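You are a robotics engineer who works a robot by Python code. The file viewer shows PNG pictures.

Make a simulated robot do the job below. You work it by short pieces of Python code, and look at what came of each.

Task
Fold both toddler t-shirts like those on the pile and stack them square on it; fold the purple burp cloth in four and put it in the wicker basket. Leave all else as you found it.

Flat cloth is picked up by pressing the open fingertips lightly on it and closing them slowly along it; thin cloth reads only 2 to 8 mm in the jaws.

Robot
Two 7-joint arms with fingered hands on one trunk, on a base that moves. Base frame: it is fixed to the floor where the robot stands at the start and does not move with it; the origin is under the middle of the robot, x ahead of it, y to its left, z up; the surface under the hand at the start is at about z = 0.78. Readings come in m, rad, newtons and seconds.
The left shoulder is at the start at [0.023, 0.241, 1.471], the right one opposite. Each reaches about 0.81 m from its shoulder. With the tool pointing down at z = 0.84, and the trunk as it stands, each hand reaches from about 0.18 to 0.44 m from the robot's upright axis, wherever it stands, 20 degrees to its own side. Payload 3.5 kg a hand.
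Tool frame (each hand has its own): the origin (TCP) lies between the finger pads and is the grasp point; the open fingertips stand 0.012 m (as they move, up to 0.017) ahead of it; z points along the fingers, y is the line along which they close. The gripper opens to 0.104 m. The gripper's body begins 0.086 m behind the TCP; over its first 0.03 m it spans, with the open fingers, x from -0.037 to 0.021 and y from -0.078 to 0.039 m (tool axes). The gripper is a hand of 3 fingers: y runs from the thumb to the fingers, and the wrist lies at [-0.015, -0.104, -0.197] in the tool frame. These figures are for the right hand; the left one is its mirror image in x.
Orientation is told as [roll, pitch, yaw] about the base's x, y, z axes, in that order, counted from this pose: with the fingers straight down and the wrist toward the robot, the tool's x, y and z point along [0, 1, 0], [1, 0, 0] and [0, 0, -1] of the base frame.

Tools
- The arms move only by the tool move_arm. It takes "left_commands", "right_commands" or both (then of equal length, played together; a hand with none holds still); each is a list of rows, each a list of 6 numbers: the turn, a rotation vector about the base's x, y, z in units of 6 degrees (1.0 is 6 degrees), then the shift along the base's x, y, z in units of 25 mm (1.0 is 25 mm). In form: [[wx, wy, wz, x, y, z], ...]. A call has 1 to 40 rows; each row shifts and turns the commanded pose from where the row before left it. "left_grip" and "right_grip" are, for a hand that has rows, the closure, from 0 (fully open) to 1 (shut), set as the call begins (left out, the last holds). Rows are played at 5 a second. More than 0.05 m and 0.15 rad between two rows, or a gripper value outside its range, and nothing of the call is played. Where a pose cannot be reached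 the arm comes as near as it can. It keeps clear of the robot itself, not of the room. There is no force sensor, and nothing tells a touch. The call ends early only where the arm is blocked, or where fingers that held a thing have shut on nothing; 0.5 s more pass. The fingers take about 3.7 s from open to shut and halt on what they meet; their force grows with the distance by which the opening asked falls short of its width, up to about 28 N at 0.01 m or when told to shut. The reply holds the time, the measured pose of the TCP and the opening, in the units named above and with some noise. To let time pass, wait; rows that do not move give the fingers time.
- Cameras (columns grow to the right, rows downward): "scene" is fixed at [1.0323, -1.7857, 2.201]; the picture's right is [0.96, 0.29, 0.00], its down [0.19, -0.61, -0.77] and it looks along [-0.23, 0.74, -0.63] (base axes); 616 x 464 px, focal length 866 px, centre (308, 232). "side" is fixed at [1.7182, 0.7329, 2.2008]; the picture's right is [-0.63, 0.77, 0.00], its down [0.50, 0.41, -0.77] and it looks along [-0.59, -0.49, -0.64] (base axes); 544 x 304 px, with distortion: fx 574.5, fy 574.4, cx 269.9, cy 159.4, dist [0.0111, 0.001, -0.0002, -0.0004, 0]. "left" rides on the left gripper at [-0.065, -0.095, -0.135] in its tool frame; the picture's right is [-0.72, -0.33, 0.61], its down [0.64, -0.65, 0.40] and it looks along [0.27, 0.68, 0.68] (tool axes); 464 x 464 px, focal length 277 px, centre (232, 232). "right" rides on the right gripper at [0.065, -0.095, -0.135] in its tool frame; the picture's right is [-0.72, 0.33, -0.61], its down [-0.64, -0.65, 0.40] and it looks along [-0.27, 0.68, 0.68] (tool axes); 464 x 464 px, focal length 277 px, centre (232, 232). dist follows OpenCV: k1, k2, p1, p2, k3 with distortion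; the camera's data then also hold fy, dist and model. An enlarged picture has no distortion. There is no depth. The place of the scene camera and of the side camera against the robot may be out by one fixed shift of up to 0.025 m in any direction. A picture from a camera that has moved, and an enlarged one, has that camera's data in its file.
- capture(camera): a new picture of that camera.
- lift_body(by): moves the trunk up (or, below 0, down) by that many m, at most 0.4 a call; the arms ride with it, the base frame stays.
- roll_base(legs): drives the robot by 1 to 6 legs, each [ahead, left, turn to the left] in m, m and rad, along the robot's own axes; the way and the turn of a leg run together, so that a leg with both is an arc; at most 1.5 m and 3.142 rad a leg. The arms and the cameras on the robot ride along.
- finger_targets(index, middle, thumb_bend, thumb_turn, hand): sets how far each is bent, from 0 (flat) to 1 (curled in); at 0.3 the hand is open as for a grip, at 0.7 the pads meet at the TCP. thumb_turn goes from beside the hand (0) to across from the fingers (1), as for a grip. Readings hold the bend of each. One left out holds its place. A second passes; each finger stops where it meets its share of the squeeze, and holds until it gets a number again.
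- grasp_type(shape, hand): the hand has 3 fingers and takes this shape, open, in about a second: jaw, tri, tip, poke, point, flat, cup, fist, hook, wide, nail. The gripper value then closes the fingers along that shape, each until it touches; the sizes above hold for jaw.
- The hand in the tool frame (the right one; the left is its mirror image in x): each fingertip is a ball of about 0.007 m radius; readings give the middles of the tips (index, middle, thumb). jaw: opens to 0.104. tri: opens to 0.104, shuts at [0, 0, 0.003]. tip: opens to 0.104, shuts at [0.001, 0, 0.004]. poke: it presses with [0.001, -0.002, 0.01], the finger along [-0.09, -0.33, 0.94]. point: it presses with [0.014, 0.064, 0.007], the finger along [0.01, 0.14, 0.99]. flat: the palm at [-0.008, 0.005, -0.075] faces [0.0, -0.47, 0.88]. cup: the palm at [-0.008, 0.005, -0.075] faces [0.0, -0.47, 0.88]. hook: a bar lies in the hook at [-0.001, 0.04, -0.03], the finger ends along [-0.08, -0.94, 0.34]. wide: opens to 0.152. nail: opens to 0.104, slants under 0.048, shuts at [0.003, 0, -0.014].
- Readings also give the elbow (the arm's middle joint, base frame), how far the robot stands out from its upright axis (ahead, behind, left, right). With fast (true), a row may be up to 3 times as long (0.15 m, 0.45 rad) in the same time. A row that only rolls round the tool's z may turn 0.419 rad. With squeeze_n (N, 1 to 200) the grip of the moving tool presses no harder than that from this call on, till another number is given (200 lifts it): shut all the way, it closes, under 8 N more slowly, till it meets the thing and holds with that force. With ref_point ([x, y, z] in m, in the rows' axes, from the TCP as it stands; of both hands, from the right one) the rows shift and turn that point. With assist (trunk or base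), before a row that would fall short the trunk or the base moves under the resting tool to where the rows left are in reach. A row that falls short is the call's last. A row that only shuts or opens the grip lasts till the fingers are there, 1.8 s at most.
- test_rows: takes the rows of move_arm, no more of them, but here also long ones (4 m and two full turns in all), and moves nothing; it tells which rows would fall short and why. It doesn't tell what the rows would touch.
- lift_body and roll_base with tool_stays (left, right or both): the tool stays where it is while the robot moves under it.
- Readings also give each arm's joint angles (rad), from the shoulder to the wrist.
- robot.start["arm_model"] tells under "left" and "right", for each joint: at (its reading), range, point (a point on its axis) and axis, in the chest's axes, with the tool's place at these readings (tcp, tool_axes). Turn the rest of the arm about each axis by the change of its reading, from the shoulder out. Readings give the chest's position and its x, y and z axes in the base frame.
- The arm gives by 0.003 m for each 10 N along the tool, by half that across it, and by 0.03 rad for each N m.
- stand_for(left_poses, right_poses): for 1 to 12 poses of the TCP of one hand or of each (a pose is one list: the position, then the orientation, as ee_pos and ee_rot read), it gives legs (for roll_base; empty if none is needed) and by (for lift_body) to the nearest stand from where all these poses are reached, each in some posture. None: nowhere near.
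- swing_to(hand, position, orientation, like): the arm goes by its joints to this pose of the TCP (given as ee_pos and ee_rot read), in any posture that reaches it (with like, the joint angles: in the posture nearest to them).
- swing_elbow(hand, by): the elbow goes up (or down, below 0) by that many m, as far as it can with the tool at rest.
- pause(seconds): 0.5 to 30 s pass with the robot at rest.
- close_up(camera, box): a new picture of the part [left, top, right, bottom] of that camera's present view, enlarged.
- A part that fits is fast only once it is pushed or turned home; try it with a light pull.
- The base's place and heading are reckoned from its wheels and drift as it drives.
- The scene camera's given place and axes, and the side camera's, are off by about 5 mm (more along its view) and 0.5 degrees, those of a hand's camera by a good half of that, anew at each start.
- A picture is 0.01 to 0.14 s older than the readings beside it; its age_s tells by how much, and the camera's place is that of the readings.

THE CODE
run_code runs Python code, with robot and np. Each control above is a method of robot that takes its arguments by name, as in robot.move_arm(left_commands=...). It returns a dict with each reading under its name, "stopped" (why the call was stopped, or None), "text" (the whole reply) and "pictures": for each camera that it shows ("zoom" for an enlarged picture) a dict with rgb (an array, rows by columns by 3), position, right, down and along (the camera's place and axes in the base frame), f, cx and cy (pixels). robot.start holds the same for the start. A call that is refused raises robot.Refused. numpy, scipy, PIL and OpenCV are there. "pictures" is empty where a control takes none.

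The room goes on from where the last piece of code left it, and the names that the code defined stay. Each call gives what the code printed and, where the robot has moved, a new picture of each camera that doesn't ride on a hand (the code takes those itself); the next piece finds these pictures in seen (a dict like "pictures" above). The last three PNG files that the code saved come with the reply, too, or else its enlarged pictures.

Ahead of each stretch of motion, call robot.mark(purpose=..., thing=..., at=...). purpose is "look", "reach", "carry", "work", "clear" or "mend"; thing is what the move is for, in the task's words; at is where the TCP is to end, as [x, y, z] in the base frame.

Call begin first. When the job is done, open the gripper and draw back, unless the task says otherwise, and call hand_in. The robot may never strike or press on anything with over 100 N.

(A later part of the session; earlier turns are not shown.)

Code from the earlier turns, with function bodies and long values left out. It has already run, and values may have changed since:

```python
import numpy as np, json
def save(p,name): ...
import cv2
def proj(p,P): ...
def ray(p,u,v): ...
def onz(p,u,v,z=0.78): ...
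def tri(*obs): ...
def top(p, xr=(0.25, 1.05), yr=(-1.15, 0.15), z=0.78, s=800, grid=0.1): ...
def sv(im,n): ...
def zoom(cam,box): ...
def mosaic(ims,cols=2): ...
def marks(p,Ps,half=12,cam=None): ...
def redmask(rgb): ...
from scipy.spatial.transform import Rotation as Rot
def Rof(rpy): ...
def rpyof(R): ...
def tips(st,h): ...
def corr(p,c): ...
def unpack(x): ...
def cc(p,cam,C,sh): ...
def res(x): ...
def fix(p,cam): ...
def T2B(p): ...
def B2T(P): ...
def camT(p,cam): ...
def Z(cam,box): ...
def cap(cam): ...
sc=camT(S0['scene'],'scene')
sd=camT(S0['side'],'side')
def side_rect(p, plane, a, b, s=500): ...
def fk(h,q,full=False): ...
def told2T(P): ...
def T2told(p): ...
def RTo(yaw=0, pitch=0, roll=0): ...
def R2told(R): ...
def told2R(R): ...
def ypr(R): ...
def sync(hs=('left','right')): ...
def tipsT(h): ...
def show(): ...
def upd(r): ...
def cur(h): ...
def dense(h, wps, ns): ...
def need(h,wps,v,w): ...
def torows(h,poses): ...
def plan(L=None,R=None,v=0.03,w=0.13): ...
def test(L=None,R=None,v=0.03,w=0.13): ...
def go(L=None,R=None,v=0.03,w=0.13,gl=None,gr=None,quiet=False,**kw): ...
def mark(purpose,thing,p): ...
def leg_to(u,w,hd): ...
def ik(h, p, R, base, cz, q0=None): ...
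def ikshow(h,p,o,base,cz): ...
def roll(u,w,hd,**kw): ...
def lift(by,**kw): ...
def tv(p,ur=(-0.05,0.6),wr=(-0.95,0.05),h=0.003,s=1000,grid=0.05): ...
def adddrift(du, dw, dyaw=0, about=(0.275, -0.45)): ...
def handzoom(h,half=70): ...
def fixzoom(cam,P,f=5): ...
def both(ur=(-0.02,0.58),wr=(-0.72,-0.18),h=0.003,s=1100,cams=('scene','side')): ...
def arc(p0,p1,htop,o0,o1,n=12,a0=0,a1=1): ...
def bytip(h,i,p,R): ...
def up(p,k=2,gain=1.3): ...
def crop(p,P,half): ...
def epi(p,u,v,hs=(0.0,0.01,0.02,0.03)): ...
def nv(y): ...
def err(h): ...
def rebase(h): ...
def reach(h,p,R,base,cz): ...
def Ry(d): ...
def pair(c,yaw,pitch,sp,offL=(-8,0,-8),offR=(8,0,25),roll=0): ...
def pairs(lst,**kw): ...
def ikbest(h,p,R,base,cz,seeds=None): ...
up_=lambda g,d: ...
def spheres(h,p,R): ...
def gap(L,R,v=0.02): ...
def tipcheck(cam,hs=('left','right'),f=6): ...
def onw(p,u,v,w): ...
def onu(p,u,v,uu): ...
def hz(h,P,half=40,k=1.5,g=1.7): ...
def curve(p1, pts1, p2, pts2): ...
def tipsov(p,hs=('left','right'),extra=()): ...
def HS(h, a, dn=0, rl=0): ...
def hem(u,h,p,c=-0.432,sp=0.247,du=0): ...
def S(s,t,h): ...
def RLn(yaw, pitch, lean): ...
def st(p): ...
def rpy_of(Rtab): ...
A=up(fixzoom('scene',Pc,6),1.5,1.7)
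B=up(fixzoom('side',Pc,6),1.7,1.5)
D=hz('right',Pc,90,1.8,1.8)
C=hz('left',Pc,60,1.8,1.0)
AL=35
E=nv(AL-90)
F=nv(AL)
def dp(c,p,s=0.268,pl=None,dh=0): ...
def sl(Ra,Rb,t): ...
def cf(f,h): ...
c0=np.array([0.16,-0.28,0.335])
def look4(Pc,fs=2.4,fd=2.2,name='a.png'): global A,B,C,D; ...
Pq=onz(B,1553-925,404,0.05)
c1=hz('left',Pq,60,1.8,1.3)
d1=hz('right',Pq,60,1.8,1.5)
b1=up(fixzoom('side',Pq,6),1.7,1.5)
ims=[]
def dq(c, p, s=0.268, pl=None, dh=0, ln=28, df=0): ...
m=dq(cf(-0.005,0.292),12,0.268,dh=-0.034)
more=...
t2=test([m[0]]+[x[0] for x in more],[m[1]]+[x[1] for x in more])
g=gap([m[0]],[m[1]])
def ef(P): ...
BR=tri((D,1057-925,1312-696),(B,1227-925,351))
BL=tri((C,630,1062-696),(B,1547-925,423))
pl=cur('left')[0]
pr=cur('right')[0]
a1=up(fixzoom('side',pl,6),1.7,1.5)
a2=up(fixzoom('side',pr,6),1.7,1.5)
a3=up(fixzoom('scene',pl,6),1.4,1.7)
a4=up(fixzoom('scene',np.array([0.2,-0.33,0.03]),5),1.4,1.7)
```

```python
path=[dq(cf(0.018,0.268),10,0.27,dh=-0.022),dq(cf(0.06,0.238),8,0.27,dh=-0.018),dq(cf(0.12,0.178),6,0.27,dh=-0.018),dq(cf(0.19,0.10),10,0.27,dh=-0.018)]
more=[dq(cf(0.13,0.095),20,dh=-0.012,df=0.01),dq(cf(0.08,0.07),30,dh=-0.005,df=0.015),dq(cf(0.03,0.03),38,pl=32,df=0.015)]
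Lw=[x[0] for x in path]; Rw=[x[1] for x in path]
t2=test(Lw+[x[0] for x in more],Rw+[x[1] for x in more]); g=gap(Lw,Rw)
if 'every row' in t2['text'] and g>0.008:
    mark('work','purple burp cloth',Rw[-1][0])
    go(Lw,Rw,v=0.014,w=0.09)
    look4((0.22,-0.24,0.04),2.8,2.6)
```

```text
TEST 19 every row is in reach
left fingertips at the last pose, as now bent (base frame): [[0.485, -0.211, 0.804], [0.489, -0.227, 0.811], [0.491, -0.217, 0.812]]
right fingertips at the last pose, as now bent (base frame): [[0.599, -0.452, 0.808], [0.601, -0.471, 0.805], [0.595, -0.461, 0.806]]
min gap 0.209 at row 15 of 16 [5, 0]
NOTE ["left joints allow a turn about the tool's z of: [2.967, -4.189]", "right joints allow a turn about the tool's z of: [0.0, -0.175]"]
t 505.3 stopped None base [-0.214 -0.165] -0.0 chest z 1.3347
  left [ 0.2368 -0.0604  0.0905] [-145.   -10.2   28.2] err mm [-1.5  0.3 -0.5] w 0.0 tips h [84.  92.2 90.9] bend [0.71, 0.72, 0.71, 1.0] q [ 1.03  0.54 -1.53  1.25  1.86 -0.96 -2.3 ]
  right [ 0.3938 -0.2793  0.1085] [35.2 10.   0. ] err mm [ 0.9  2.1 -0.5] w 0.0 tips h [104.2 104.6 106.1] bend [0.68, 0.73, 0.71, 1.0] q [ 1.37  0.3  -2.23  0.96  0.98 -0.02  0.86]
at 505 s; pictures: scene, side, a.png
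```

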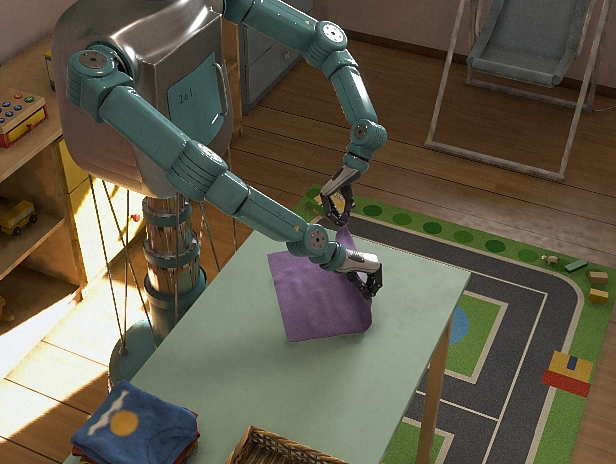

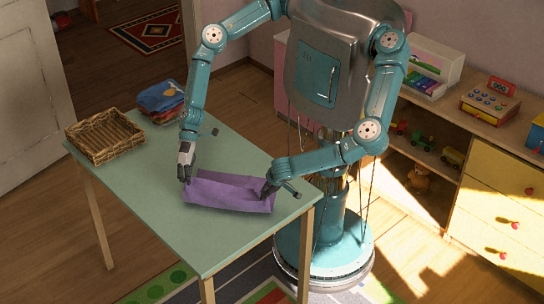

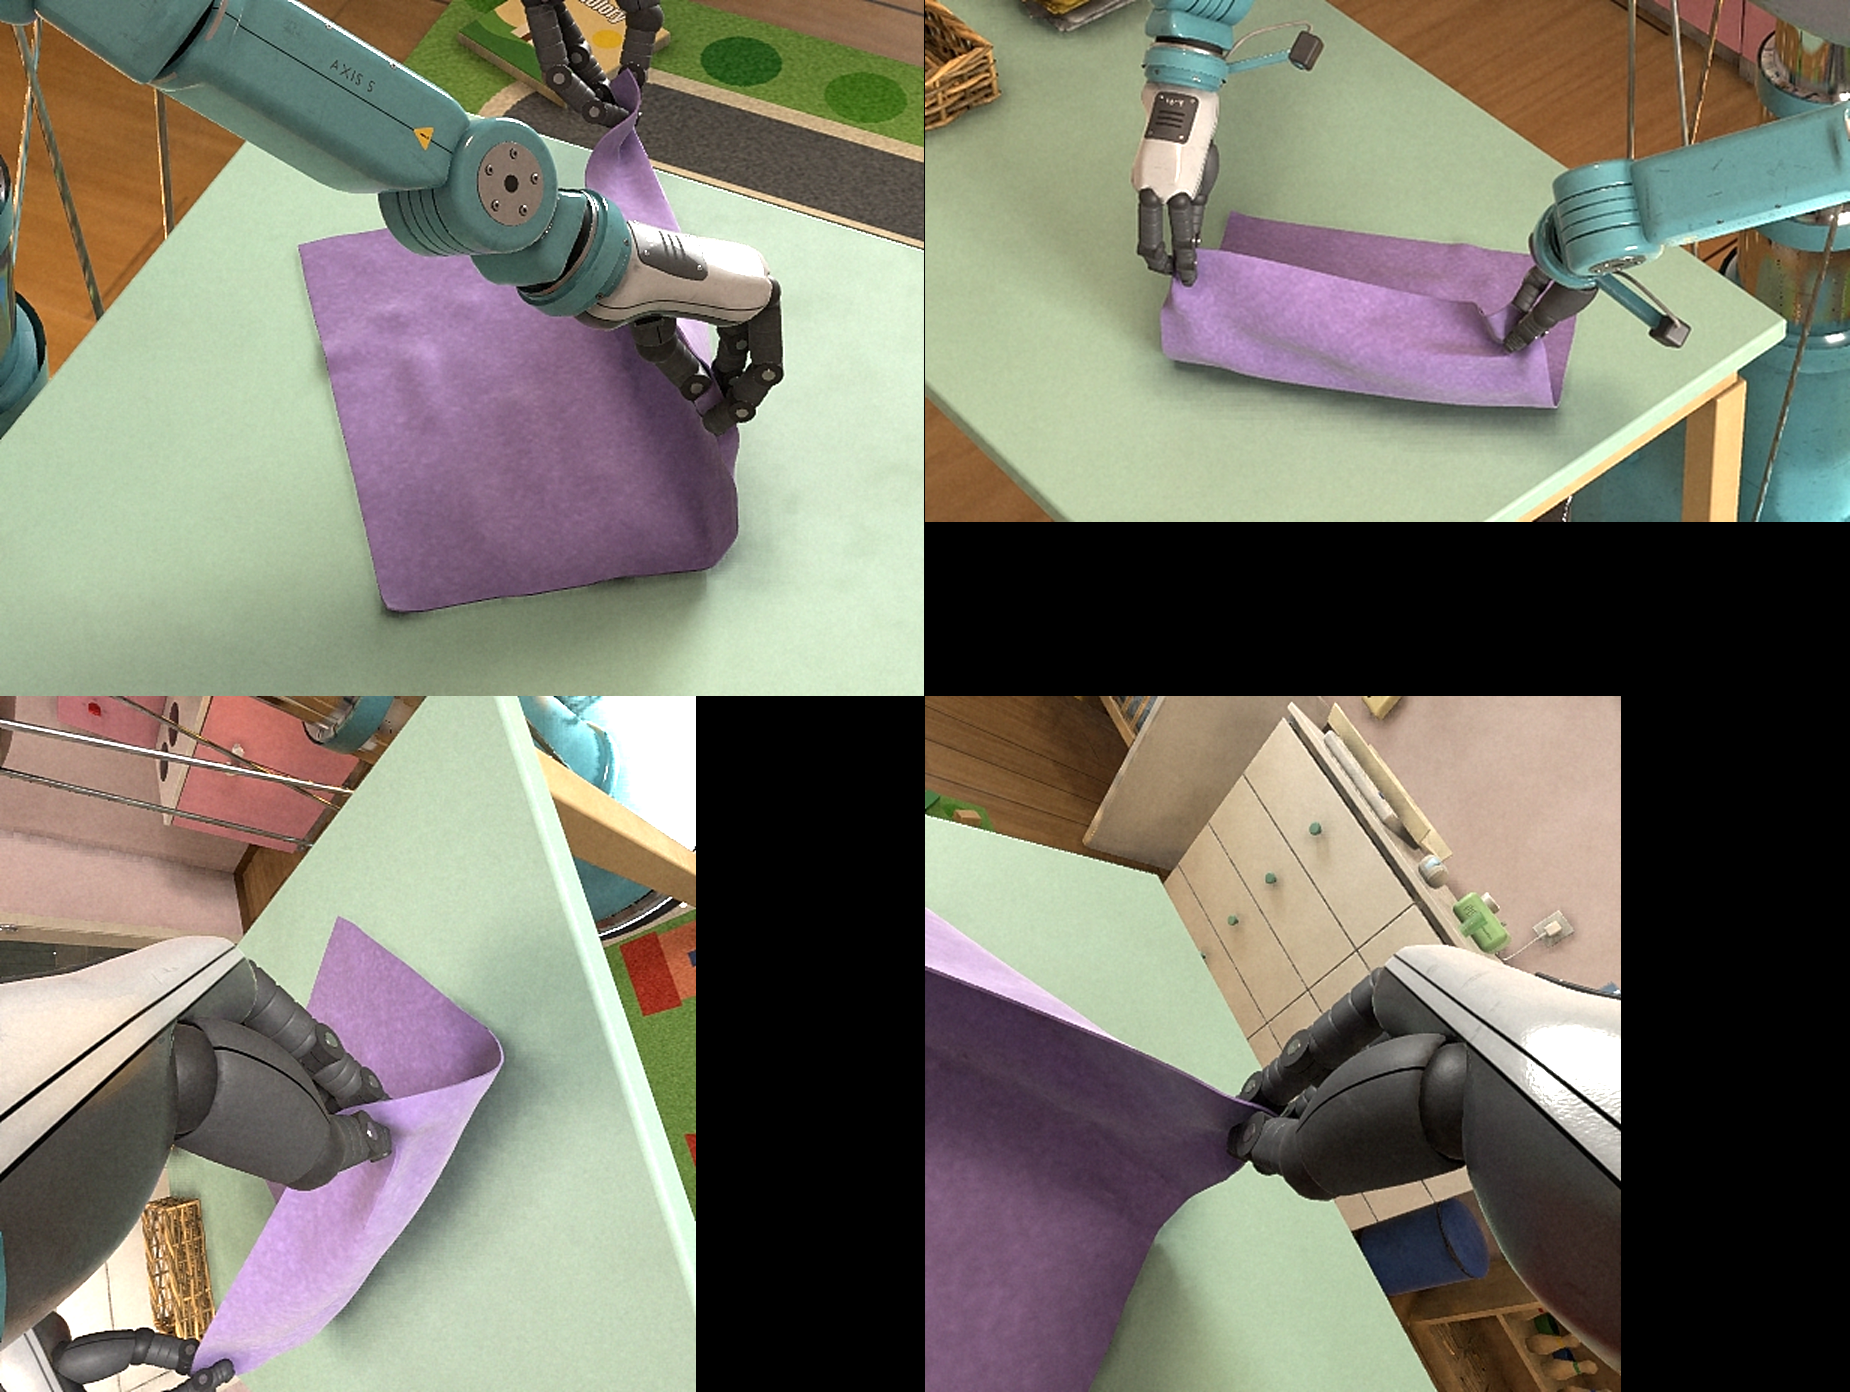

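```python
def EF(e,f,h=0.0): return np.array([c0[0],c0[1],h])+E*e+F*f
def tef(p,er=(-0.2,0.22),fr=(-0.06,0.24),h=0.003,s=2000,grid=0.02):
    W=int((er[1]-er[0])*s);H=int((fr[1]-fr[0])*s); cc,rr=np.meshgrid(np.arange(W),np.arange(H))
    P=np.array([c0[0],c0[1],h])+(er[0]+cc/s)[...,None]*E+(fr[1]-rr/s)[...,None]*F
    uv=(proj(p,P)-0.5).astype(np.float32); im=cv2.remap(p['rgb'],uv[...,0],uv[...,1],cv2.INTER_CUBIC); im[((P-p['position'])@p['along'])<0.01]=0
    im=np.ascontiguousarray(im); ov=im.copy()
    fs=np.arange(np.ceil(fr[0]/grid-1e-6)*grid,fr[1],grid); es=np.arange(np.ceil(er[0]/grid-1e-6)*grid,er[1],grid)
    for x in fs: r=int(round((fr[1]-x)*s)); cv2.line(ov,(0,r),(W,r),(255,255,255),1)
    for y in es: c=int(round((y-er[0])*s)); cv2.line(ov,(c,0),(c,H),(255,255,255),1)
    im=cv2.addWeighted(ov,0.2,im,0.8,0)
    for x in fs: cv2.putText(im,'%d'%round(x*100),(2,int(round((fr[1]-x)*s))-2),0,0.4,(255,255,0),1)
    for y in es: cv2.putText(im,'%d'%round(y*100),(int(round((y-er[0])*s))+2,12),0,0.4,(255,255,0),1)
    return im
def bef(er=(-0.2,0.22),fr=(-0.06,0.24),h=0.003,s=2000,g=1.4):
    out=[]
    for cam in ('scene','side'):
        p=sc if cam=='scene' else sd; H,W=p['rgb'].shape[:2]; uv=proj(p,np.array([EF(e,f,h) for e in er for f in fr]))
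        b=[max(uv[:,0].min(),0),max(uv[:,1].min(),0),min(uv[:,0].max(),W),min(uv[:,1].max(),H)]
        out.append(tef(up(Z(cam,b),1,g),er,fr,h,s))
    return np.hstack(out)
sv(bef(),'a.png')
print('BL',ef(onz(A,299,245,0.003)),ef(onz(C,338,917-696,0.003)),'BR',ef(onz(A,386,611,0.003)),ef(onz(B,1230-925,211,0.003)))
a1=up(fixzoom('scene',EF(0.15,0.02),6),1.5,1.5); b1=up(fixzoom('side',EF(0.15,0.02),6),1.7,1.5)
sv(mosaic([a1,b1]),'b.png')
```

```text
BL [-0.1461 -0.002   0.003 ] [-0.1442  0.0029  0.003 ] BR [0.1571 0.0022 0.003 ] [ 0.1621 -0.0009  0.003 ]
at 505 s; pictures: a.png, b.png
```

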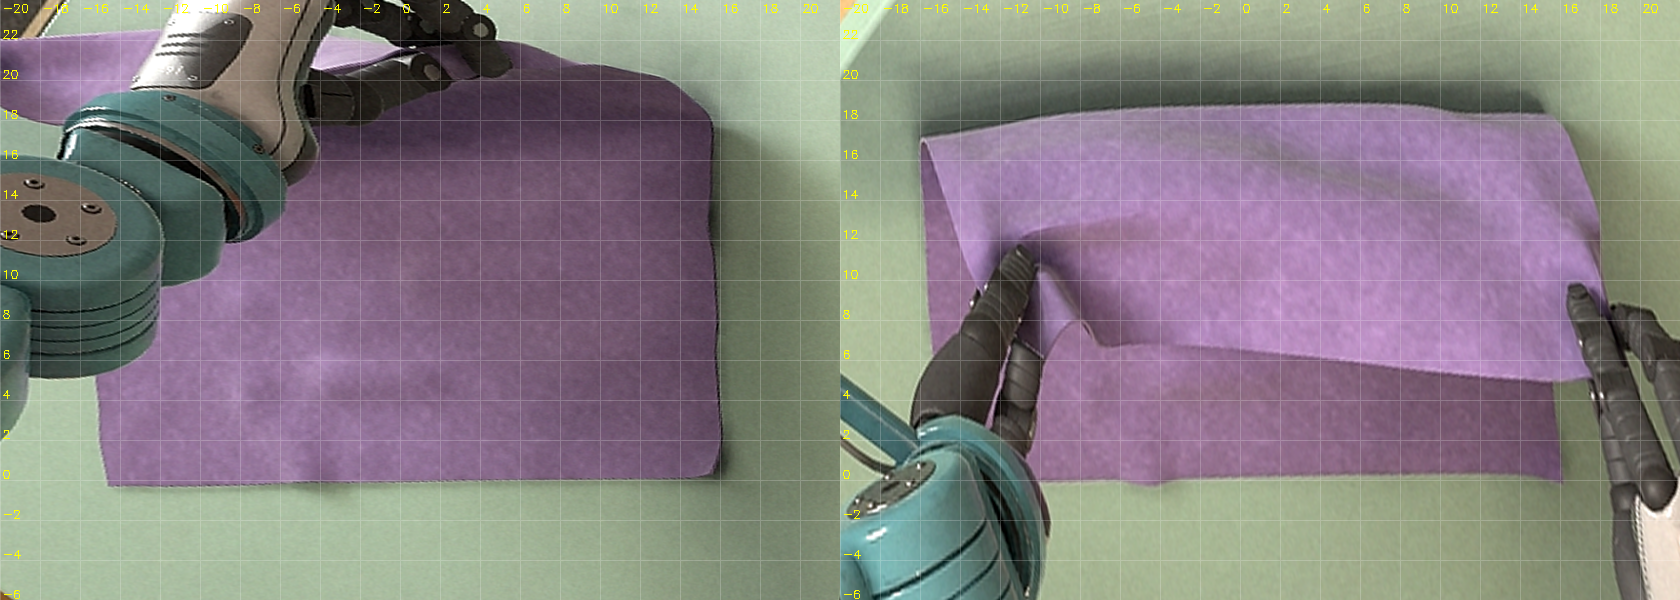

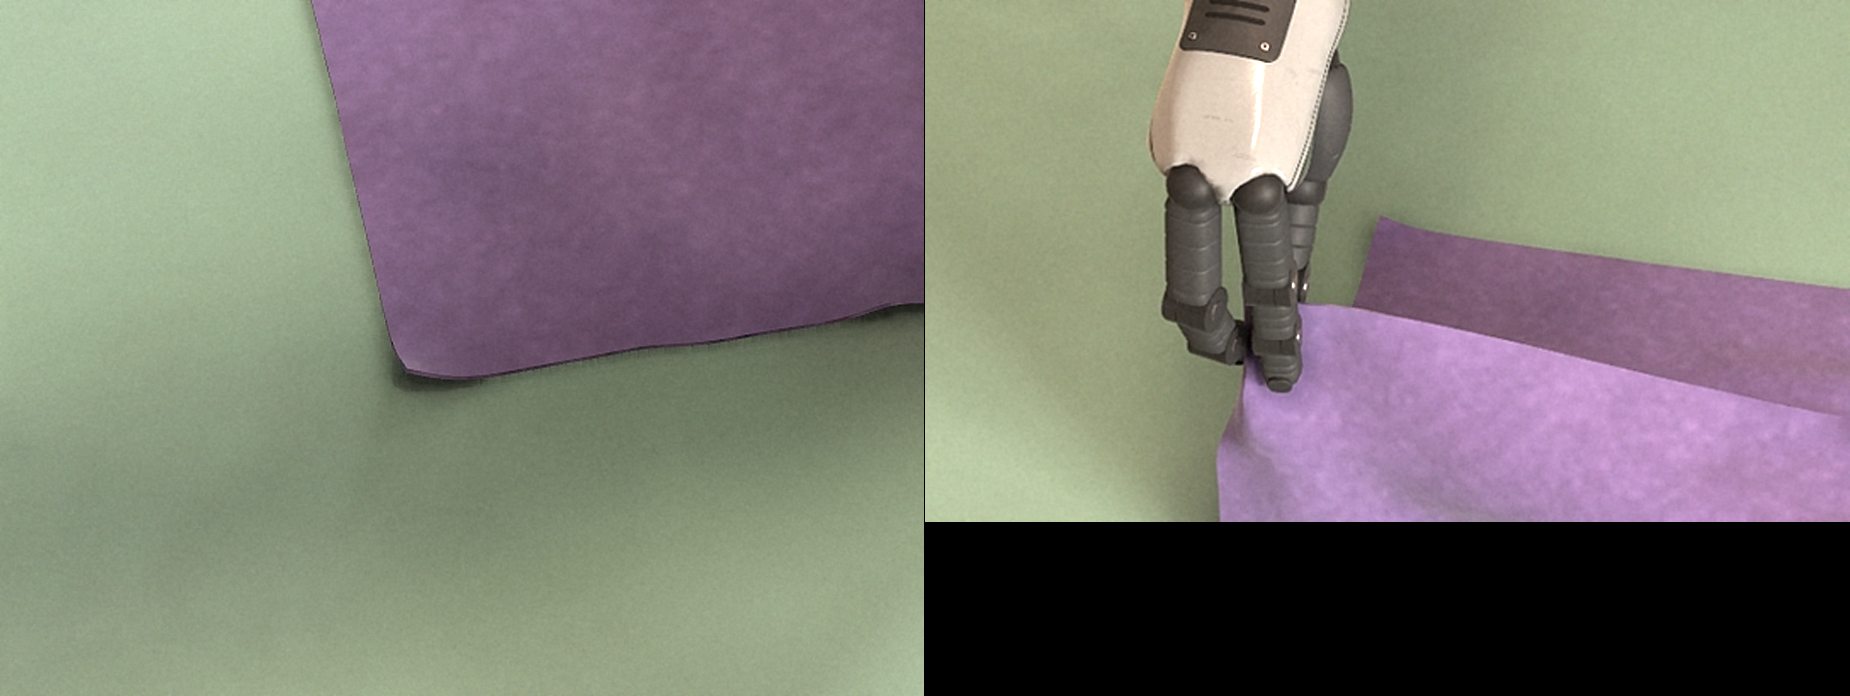

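```python
path=[dq(EF(0.005,0.135,0.092),20,0.27,dh=-0.012,df=0.004),dq(EF(0.011,0.085,0.066),30,0.27,dh=-0.005,df=0.01),dq(EF(0.014,0.047,0.034),38,0.27,pl=32,dh=-0.002,df=0.012)]
Lw=[x[0] for x in path]; Rw=[x[1] for x in path]
t2=test(Lw,Rw); g=gap(Lw,Rw)
def look5(name='a.png'):
    global A,B,C,D
    pl=cur('left')[0]; pr=cur('right')[0]
    A=up(fixzoom('scene',(pl+pr)/2+F*0.03,4),1.5,1.6); B=up(fixzoom('side',(pl+pr)/2+F*0.03,3.4),1.7,1.5); C=hz('left',pl-[0,0,0.015],130,1.6,1.3); D=hz('right',pr-[0,0,0.015],130,1.6,1.4)
    sv(mosaic([A,B,C,D]),name); print(ef(pl),ef(pr))
if 'every row' in t2['text'] and g>0.008:
    mark('work','purple burp cloth',Rw[-1][0])
    go(Lw,Rw,v=0.012,w=0.09)
    look5(); sv(bef(),'b.png')
```

```text
TEST 7 every row is in reach
left fingertips at the last pose, as now bent (base frame): [[0.504, -0.215, 0.807], [0.509, -0.231, 0.814], [0.51, -0.22, 0.815]]
right fingertips at the last pose, as now bent (base frame): [[0.622, -0.456, 0.813], [0.624, -0.476, 0.81], [0.618, -0.465, 0.81]]
min gap 0.208 at row 9 of 10 [6, 0]
NOTE ["left joints allow a turn about the tool's z of: [2.793, -2.094]", "right joints allow a turn about the tool's z of: [1.047, -4.538]"]
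t 509.0 stopped None base [-0.214 -0.165] -0.0 chest z 1.3341
  left [ 0.1323 -0.1498  0.0325] [-144.9  -32.2   28. ] err mm [-1.8  0.8 -0.5] w 0.0 tips h [26.2 33.9 35. ] bend [0.71, 0.72, 0.71, 1.0] q [ 0.93  0.38 -1.82  1.65  0.72 -0.79 -1.24]
  right [ 0.2802 -0.3771  0.0349] [34.7 38.3  0. ] err mm [ 1.3  1.3 -0.1] w 0.0 tips h [33.6 30.  31.7] bend [0.68, 0.73, 0.71, 1.0] q [ 0.35  0.6  -0.89  1.04  0.18  0.46  0.49]
[-0.1209  0.053   0.033 ] [0.1489 0.041  0.035 ]
at 509 s; pictures: scene, side, a.png, b.png
```

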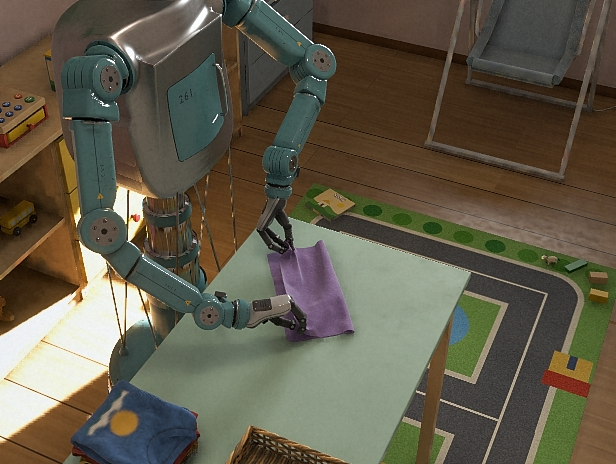

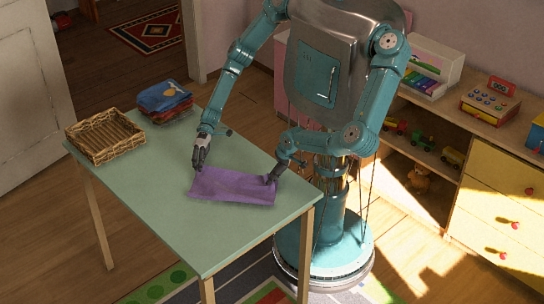

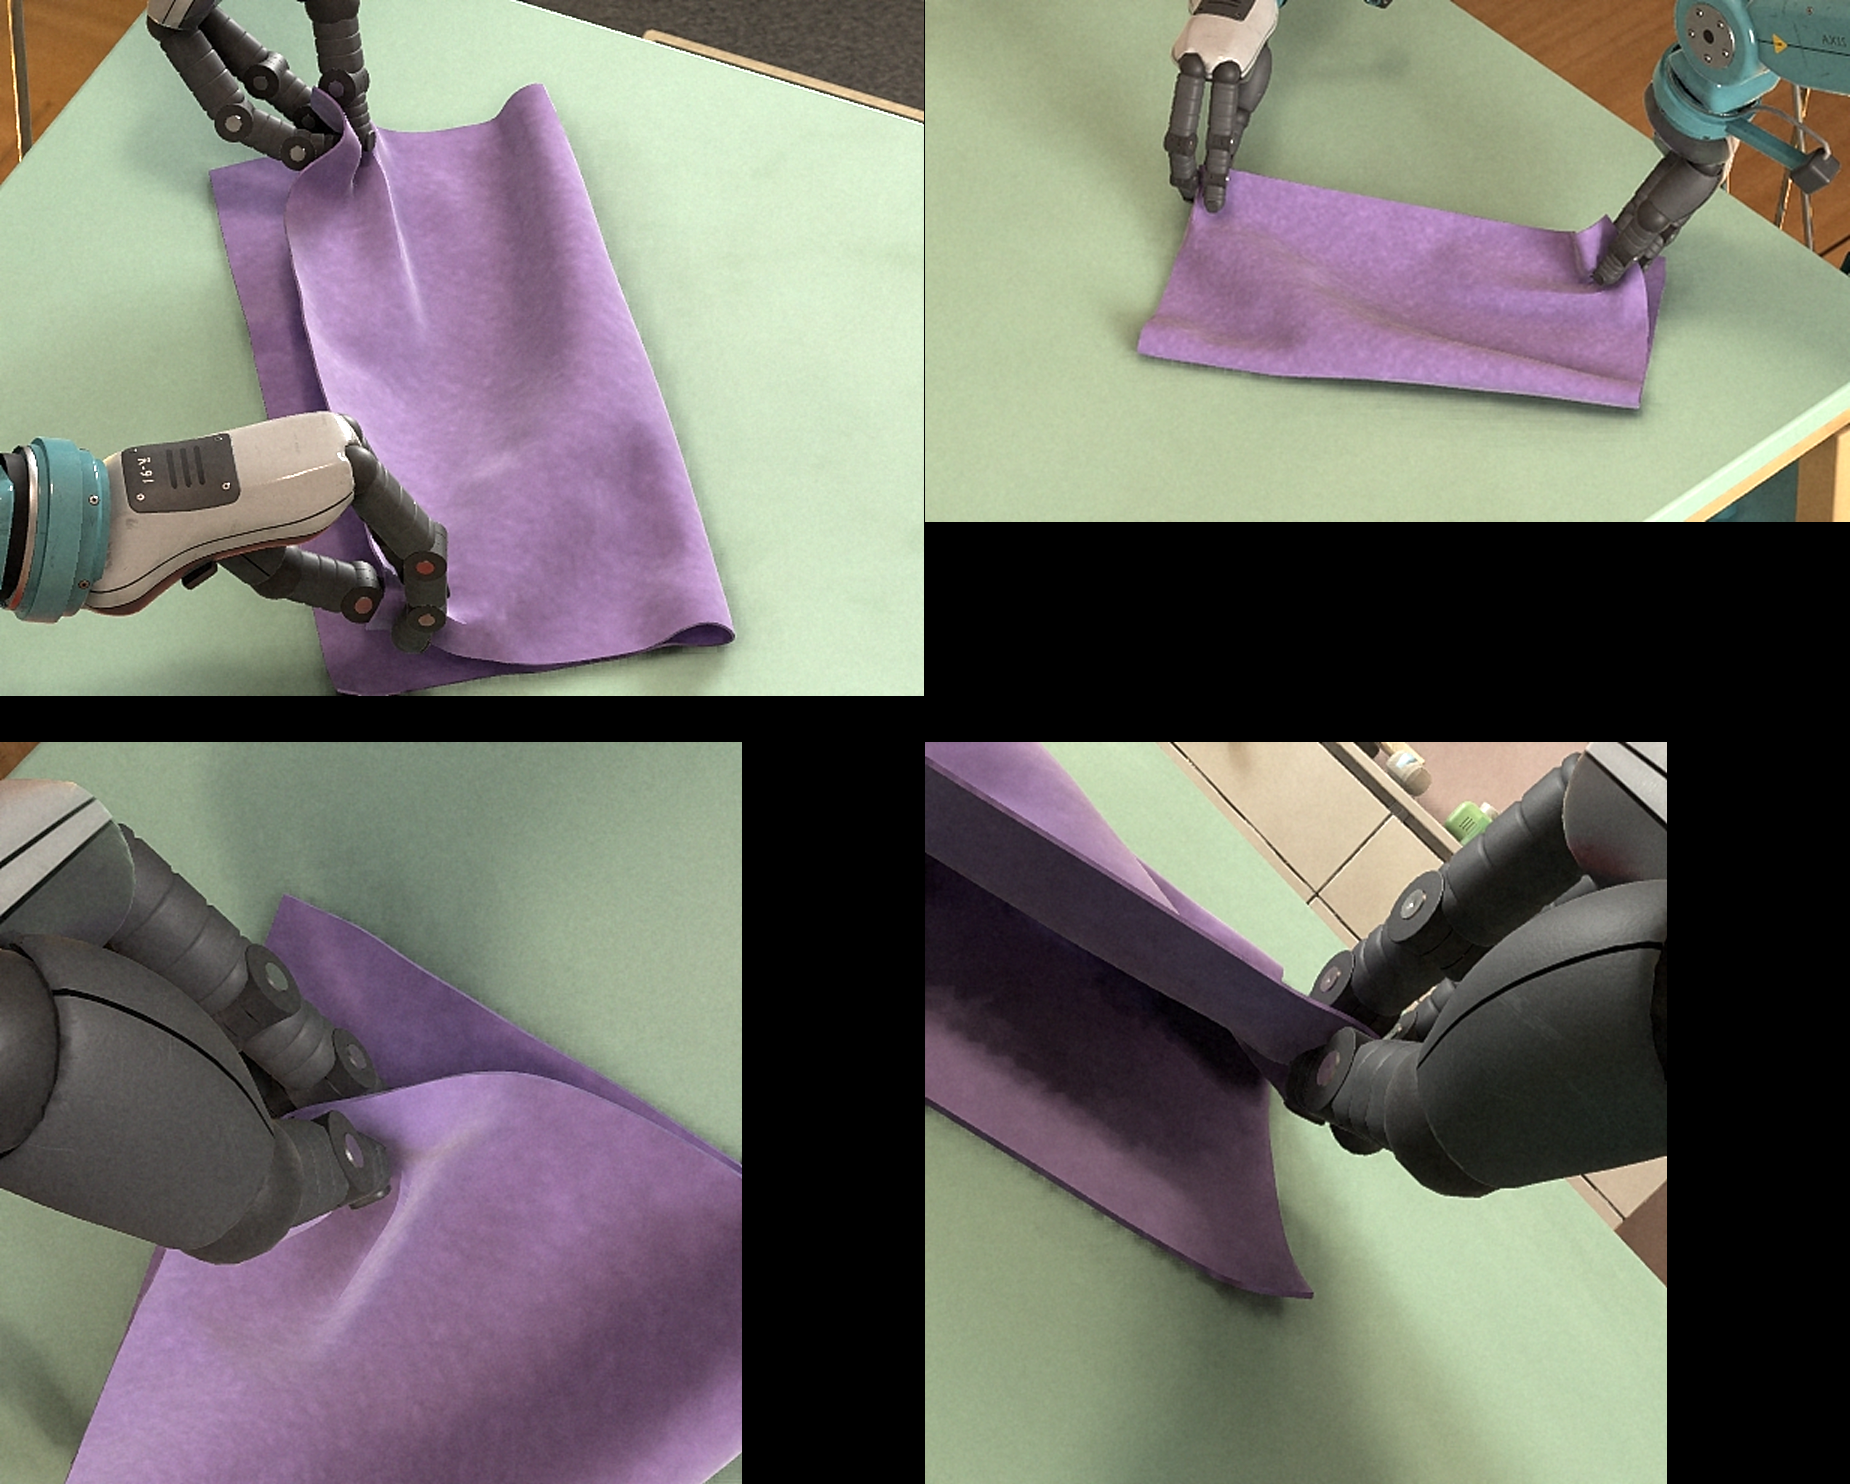

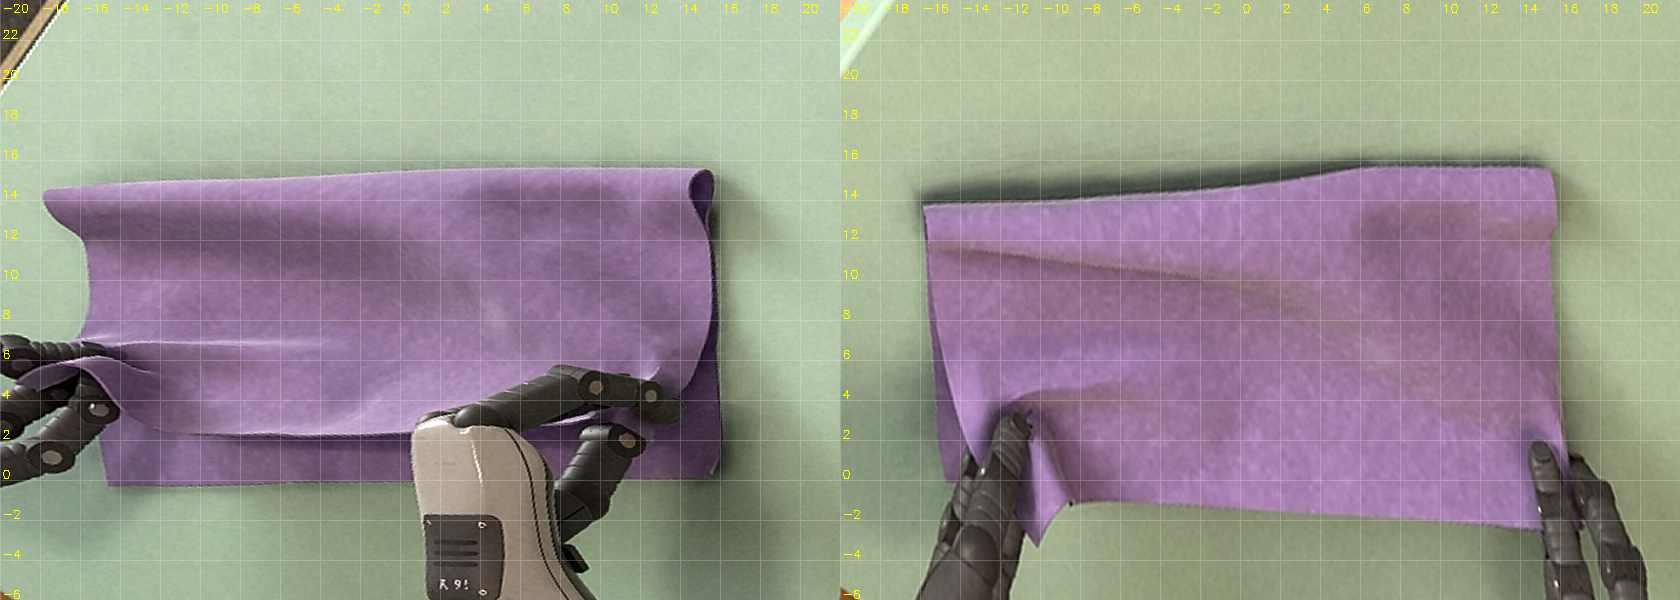

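```python
RLf=cur('left')[1]; RRf=cur('right')[1]
Le=[(EF(-0.122,0.037,0.027),RLf)]; Re=[(EF(0.149,0.030,0.029),RRf)]
Lo=[(EF(-0.123,0.035,0.028),RLf),(EF(-0.135,-0.012,0.034),RLf),(EF(-0.14,-0.022,0.075),RLf)]
Ro=[(EF(0.149,0.029,0.030),RRf),(EF(0.156,-0.02,0.034),RRf),(EF(0.16,-0.03,0.075),RTo(AL+10,25,0))]
t2=test(Le+Lo,Re+Ro)
if 'every row' in t2['text']:
    mark('work','purple burp cloth',Re[-1][0])
    go(Le,Re,v=0.006,quiet=True)
    mark('clear','purple burp cloth',Ro[-1][0])
    go([(Le[0][0]+(Lo[0][0]-Le[0][0])*k/6,RLf) for k in range(1,7)],[(Re[0][0]+(Ro[0][0]-Re[0][0])*k/6,RRf) for k in range(1,7)],gl=0.71,gr=0.71)
    look5()
```

```text
TEST 7 every row is in reach
left fingertips at the last pose, as now bent (base frame): [[0.43, -0.232, 0.848], [0.434, -0.248, 0.856], [0.436, -0.238, 0.857]]
right fingertips at the last pose, as now bent (base frame): [[0.562, -0.498, 0.852], [0.565, -0.519, 0.85], [0.559, -0.508, 0.851]]
NOTE ["left joints allow a turn about the tool's z of: [1.92, -1.92]", "right joints allow a turn about the tool's z of: [1.047, -4.363]"]
NOTE ["left joints allow a turn about the tool's z of: [1.92, -1.92]", "right joints allow a turn about the tool's z of: [1.047, -4.363]"]
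t 512.2 stopped None base [-0.214 -0.165] -0.0 chest z 1.3342
  left [ 0.1171 -0.1585  0.0277] [-145.   -32.2   28. ] err mm [-1.   0.7 -0.3] w 0.0315 tips h [10.2 16.8 37.2] bend [0.59, 0.58, 0.57, 1.0] q [ 0.89  0.35 -1.82  1.66  0.66 -0.81 -1.2 ]
  right [ 0.271  -0.3838  0.0297] [34.7 38.2  0.1] err mm [ 1.8  1.7 -0.3] w 0.0298 tips h [40.4 40.7 12.9] bend [0.58, 0.58, 0.58, 1.0] q [ 0.32  0.61 -0.88  1.04  0.18  0.48  0.48]
[-0.123  0.035  0.028] [0.149 0.029 0.03 ]
at 512 s; pictures: scene, side, a.png
```

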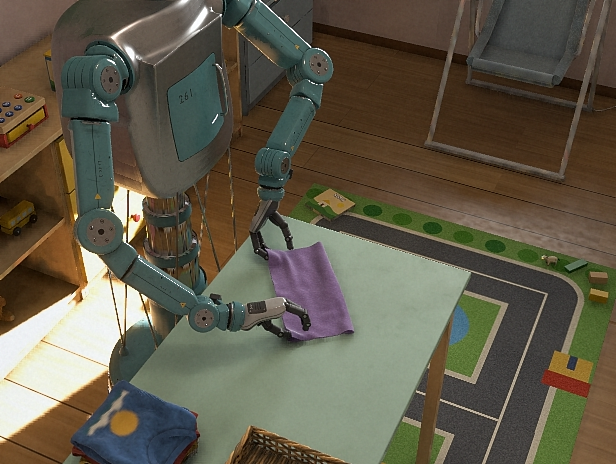

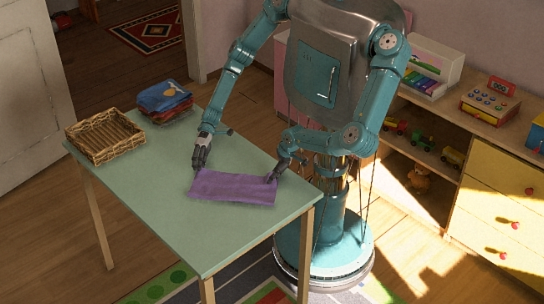

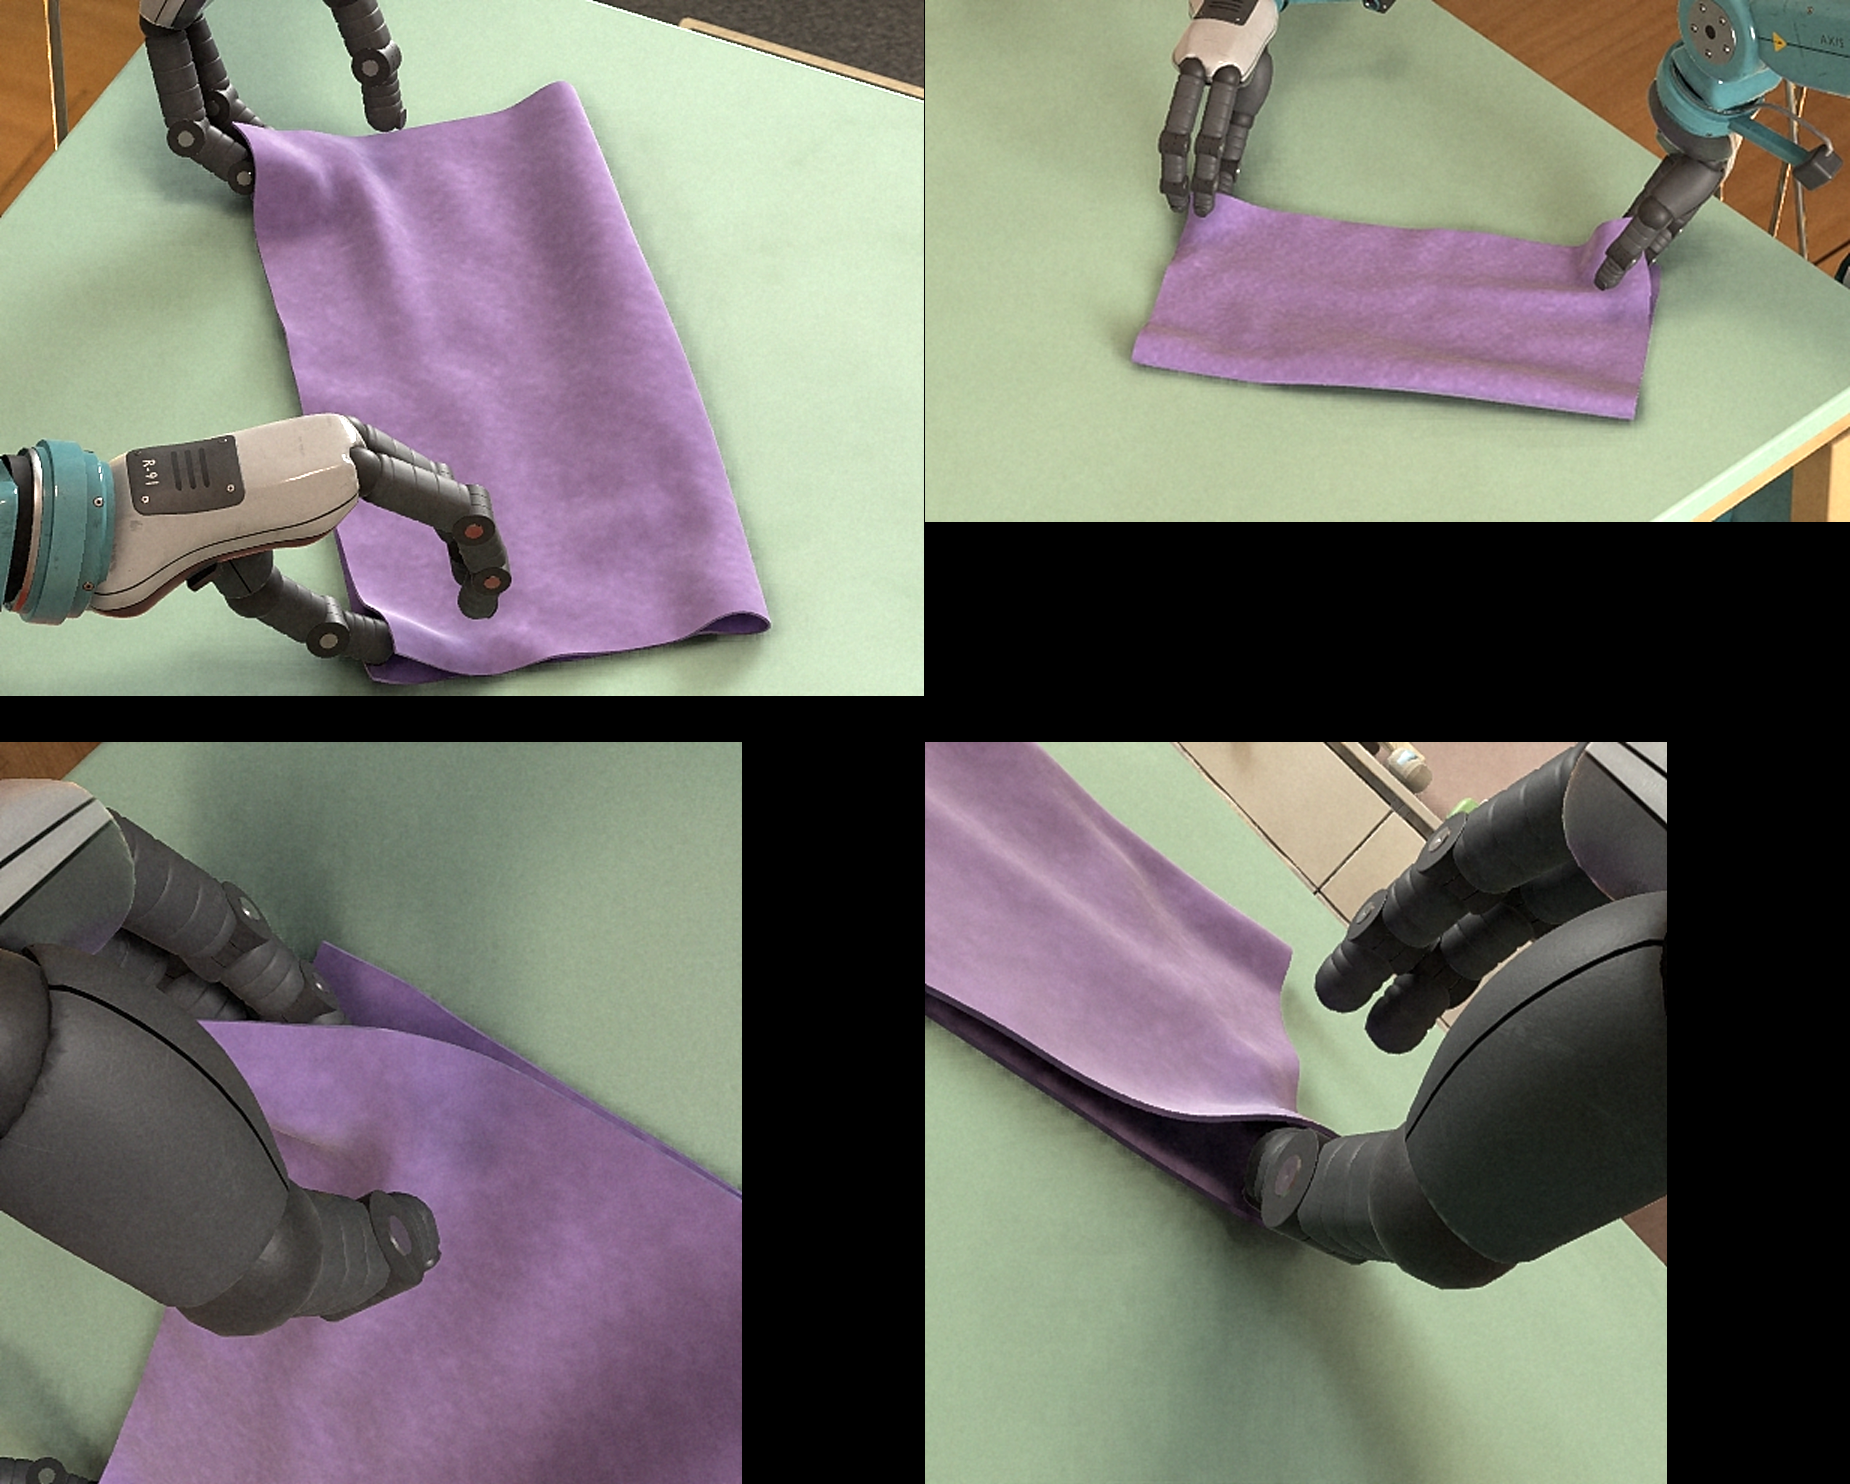

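```python
def R2(h,p,ln):
    # p>0: fingertips point toward +E; ln>0: fingertips point toward +F
    R=RTo(AL-90,p,0) if h=='left' else RTo(AL+90,-p,0)
    return Rot.from_rotvec(E*np.radians(ln)).as_matrix()@R
print(R2('left',0,15)[:,2]@F,R2('right',10,15)[:,2]@F,R2('right',10,15)[:,2]@E)
Lo=[(EF(-0.126,0.022,0.033),RLf),(EF(-0.136,-0.014,0.04),RLf),(EF(-0.11,-0.005,0.09),sl(RLf,R2('left',5,12),0.25)),(np.array([0.30,-0.19,0.11]),R2('left',5,12))]
Ro=[(EF(0.151,0.014,0.031),RRf),(EF(0.156,-0.022,0.035),RRf),(EF(0.156,-0.03,0.08),sl(RRf,R2('right',5,15),0.2)),(np.array([0.225,-0.36,0.11]),R2('right',5,15))]
t2=test(Lo,Ro); g=gap(Lo,Ro)
for nm,h,p,R in (('Lg','left',EF(0.147,0.125,0.013),R2('left',3,10)),('Rg','right',EF(0.147,0.022,0.013),R2('right',3,10)),('Le','left',EF(-0.125,0.12,0.03),R2('left',35,10)),('Re','right',EF(-0.125,0.02,0.03),R2('right',30,10))):
    print(nm,[round(reach(h,p,R,(-0.19,-0.30,0),cz),3) for cz in (1.334,1.28,1.24,1.2)])
```

```text
0.25881904510252074 0.2548870022441788 0.17364817766693033
TEST 18 every row is in reach
left fingertips at the last pose, as now bent (base frame): [[0.669, -0.305, 0.886], [0.684, -0.298, 0.889], [0.654, -0.261, 0.884]]
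right fingertips at the last pose, as now bent (base frame): [[0.555, -0.424, 0.881], [0.569, -0.416, 0.886], [0.579, -0.461, 0.888]]
min gap 0.069 at row 13 of 18 [6, 6]
Lg [np.float64(0.59), np.float64(0.56), np.float64(0.539), np.float64(0.522)]
Rg [np.float64(0.583), np.float64(0.554), np.float64(0.534), np.float64(0.517)]
Le [np.float64(0.499), np.float64(0.454), np.float64(0.422), np.float64(0.392)]
Re [np.float64(0.538), np.float64(0.51), np.float64(0.491), np.float64(0.476)]
at 512 s; pictures: scene, side
```

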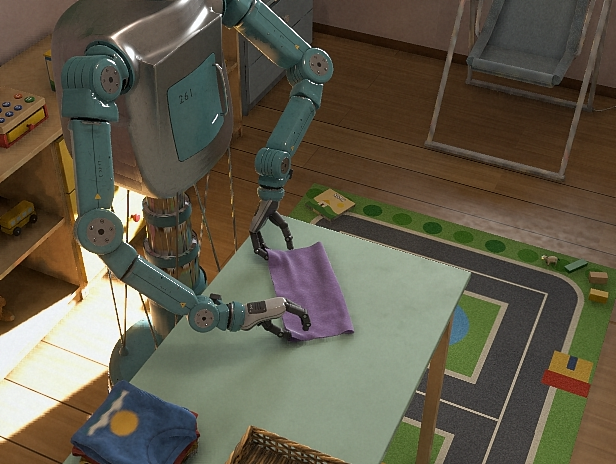

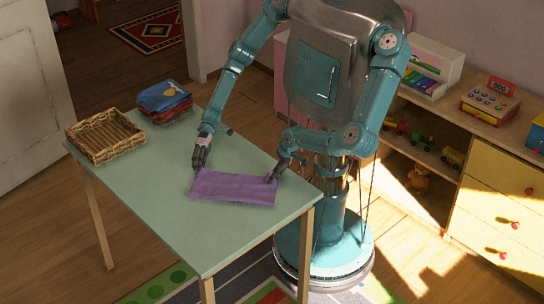

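```python
Lo[-1]=(np.array([0.30,-0.19,0.17]),R2('left',5,10)); Ro[-1]=(np.array([0.225,-0.335,0.17]),R2('right',5,10))
t2=test(Lo,Ro); g=gap(Lo,Ro)
if 'every row' in t2['text'] and g>0.008:
    mark('clear','purple burp cloth',Ro[2][0])
    go(Lo[:3],Ro[:3],v=[0.007,0.01,0.02],quiet=True)
    mark('reach','purple burp cloth',EF(0.147,0.022,0.013))
    go(Lo[3:],Ro[3:],v=0.03)
    sv(bef(),'a.png')
```

```text
TEST 18 every row is in reach
left fingertips at the last pose, as now bent (base frame): [[0.669, -0.305, 0.946], [0.684, -0.298, 0.949], [0.654, -0.261, 0.945]]
right fingertips at the last pose, as now bent (base frame): [[0.557, -0.399, 0.942], [0.572, -0.391, 0.945], [0.582, -0.436, 0.948]]
min gap 0.052 at row 14 of 19 [6, 6]
NOTE ["left joints allow a turn about the tool's z of: [2.269, -1.571]", "right joints allow a turn about the tool's z of: [1.571, -4.014]"]
NOTE ["left joints allow a turn about the tool's z of: [1.222, -1.222]", "right joints allow a turn about the tool's z of: [0.873, -3.84]"]
t 517.5 stopped None base [-0.214 -0.165] -0.0 chest z 1.3342
  left [ 0.2986 -0.1901  0.1706] [-55.6   4.7   9.7] err mm [-1.4 -0.1  0.6] w 0.0315 tips h [167.4 170.  164.7] bend [0.59, 0.58, 0.57, 1.0] q [ 0.78  0.2  -1.01  1.45  0.57 -0.98 -0.04]
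  right [ 0.2264 -0.3341  0.1702] [124.2  -5.  -10. ] err mm [1.4 0.9 0.2] w 0.0297 tips h [162.6 167.2 169.3] bend [0.58, 0.58, 0.58, 1.0] q [ 1.48  0.68 -1.97  1.45 -0.96  0.91  1.34]
at 517 s; pictures: scene, side, a.png
```

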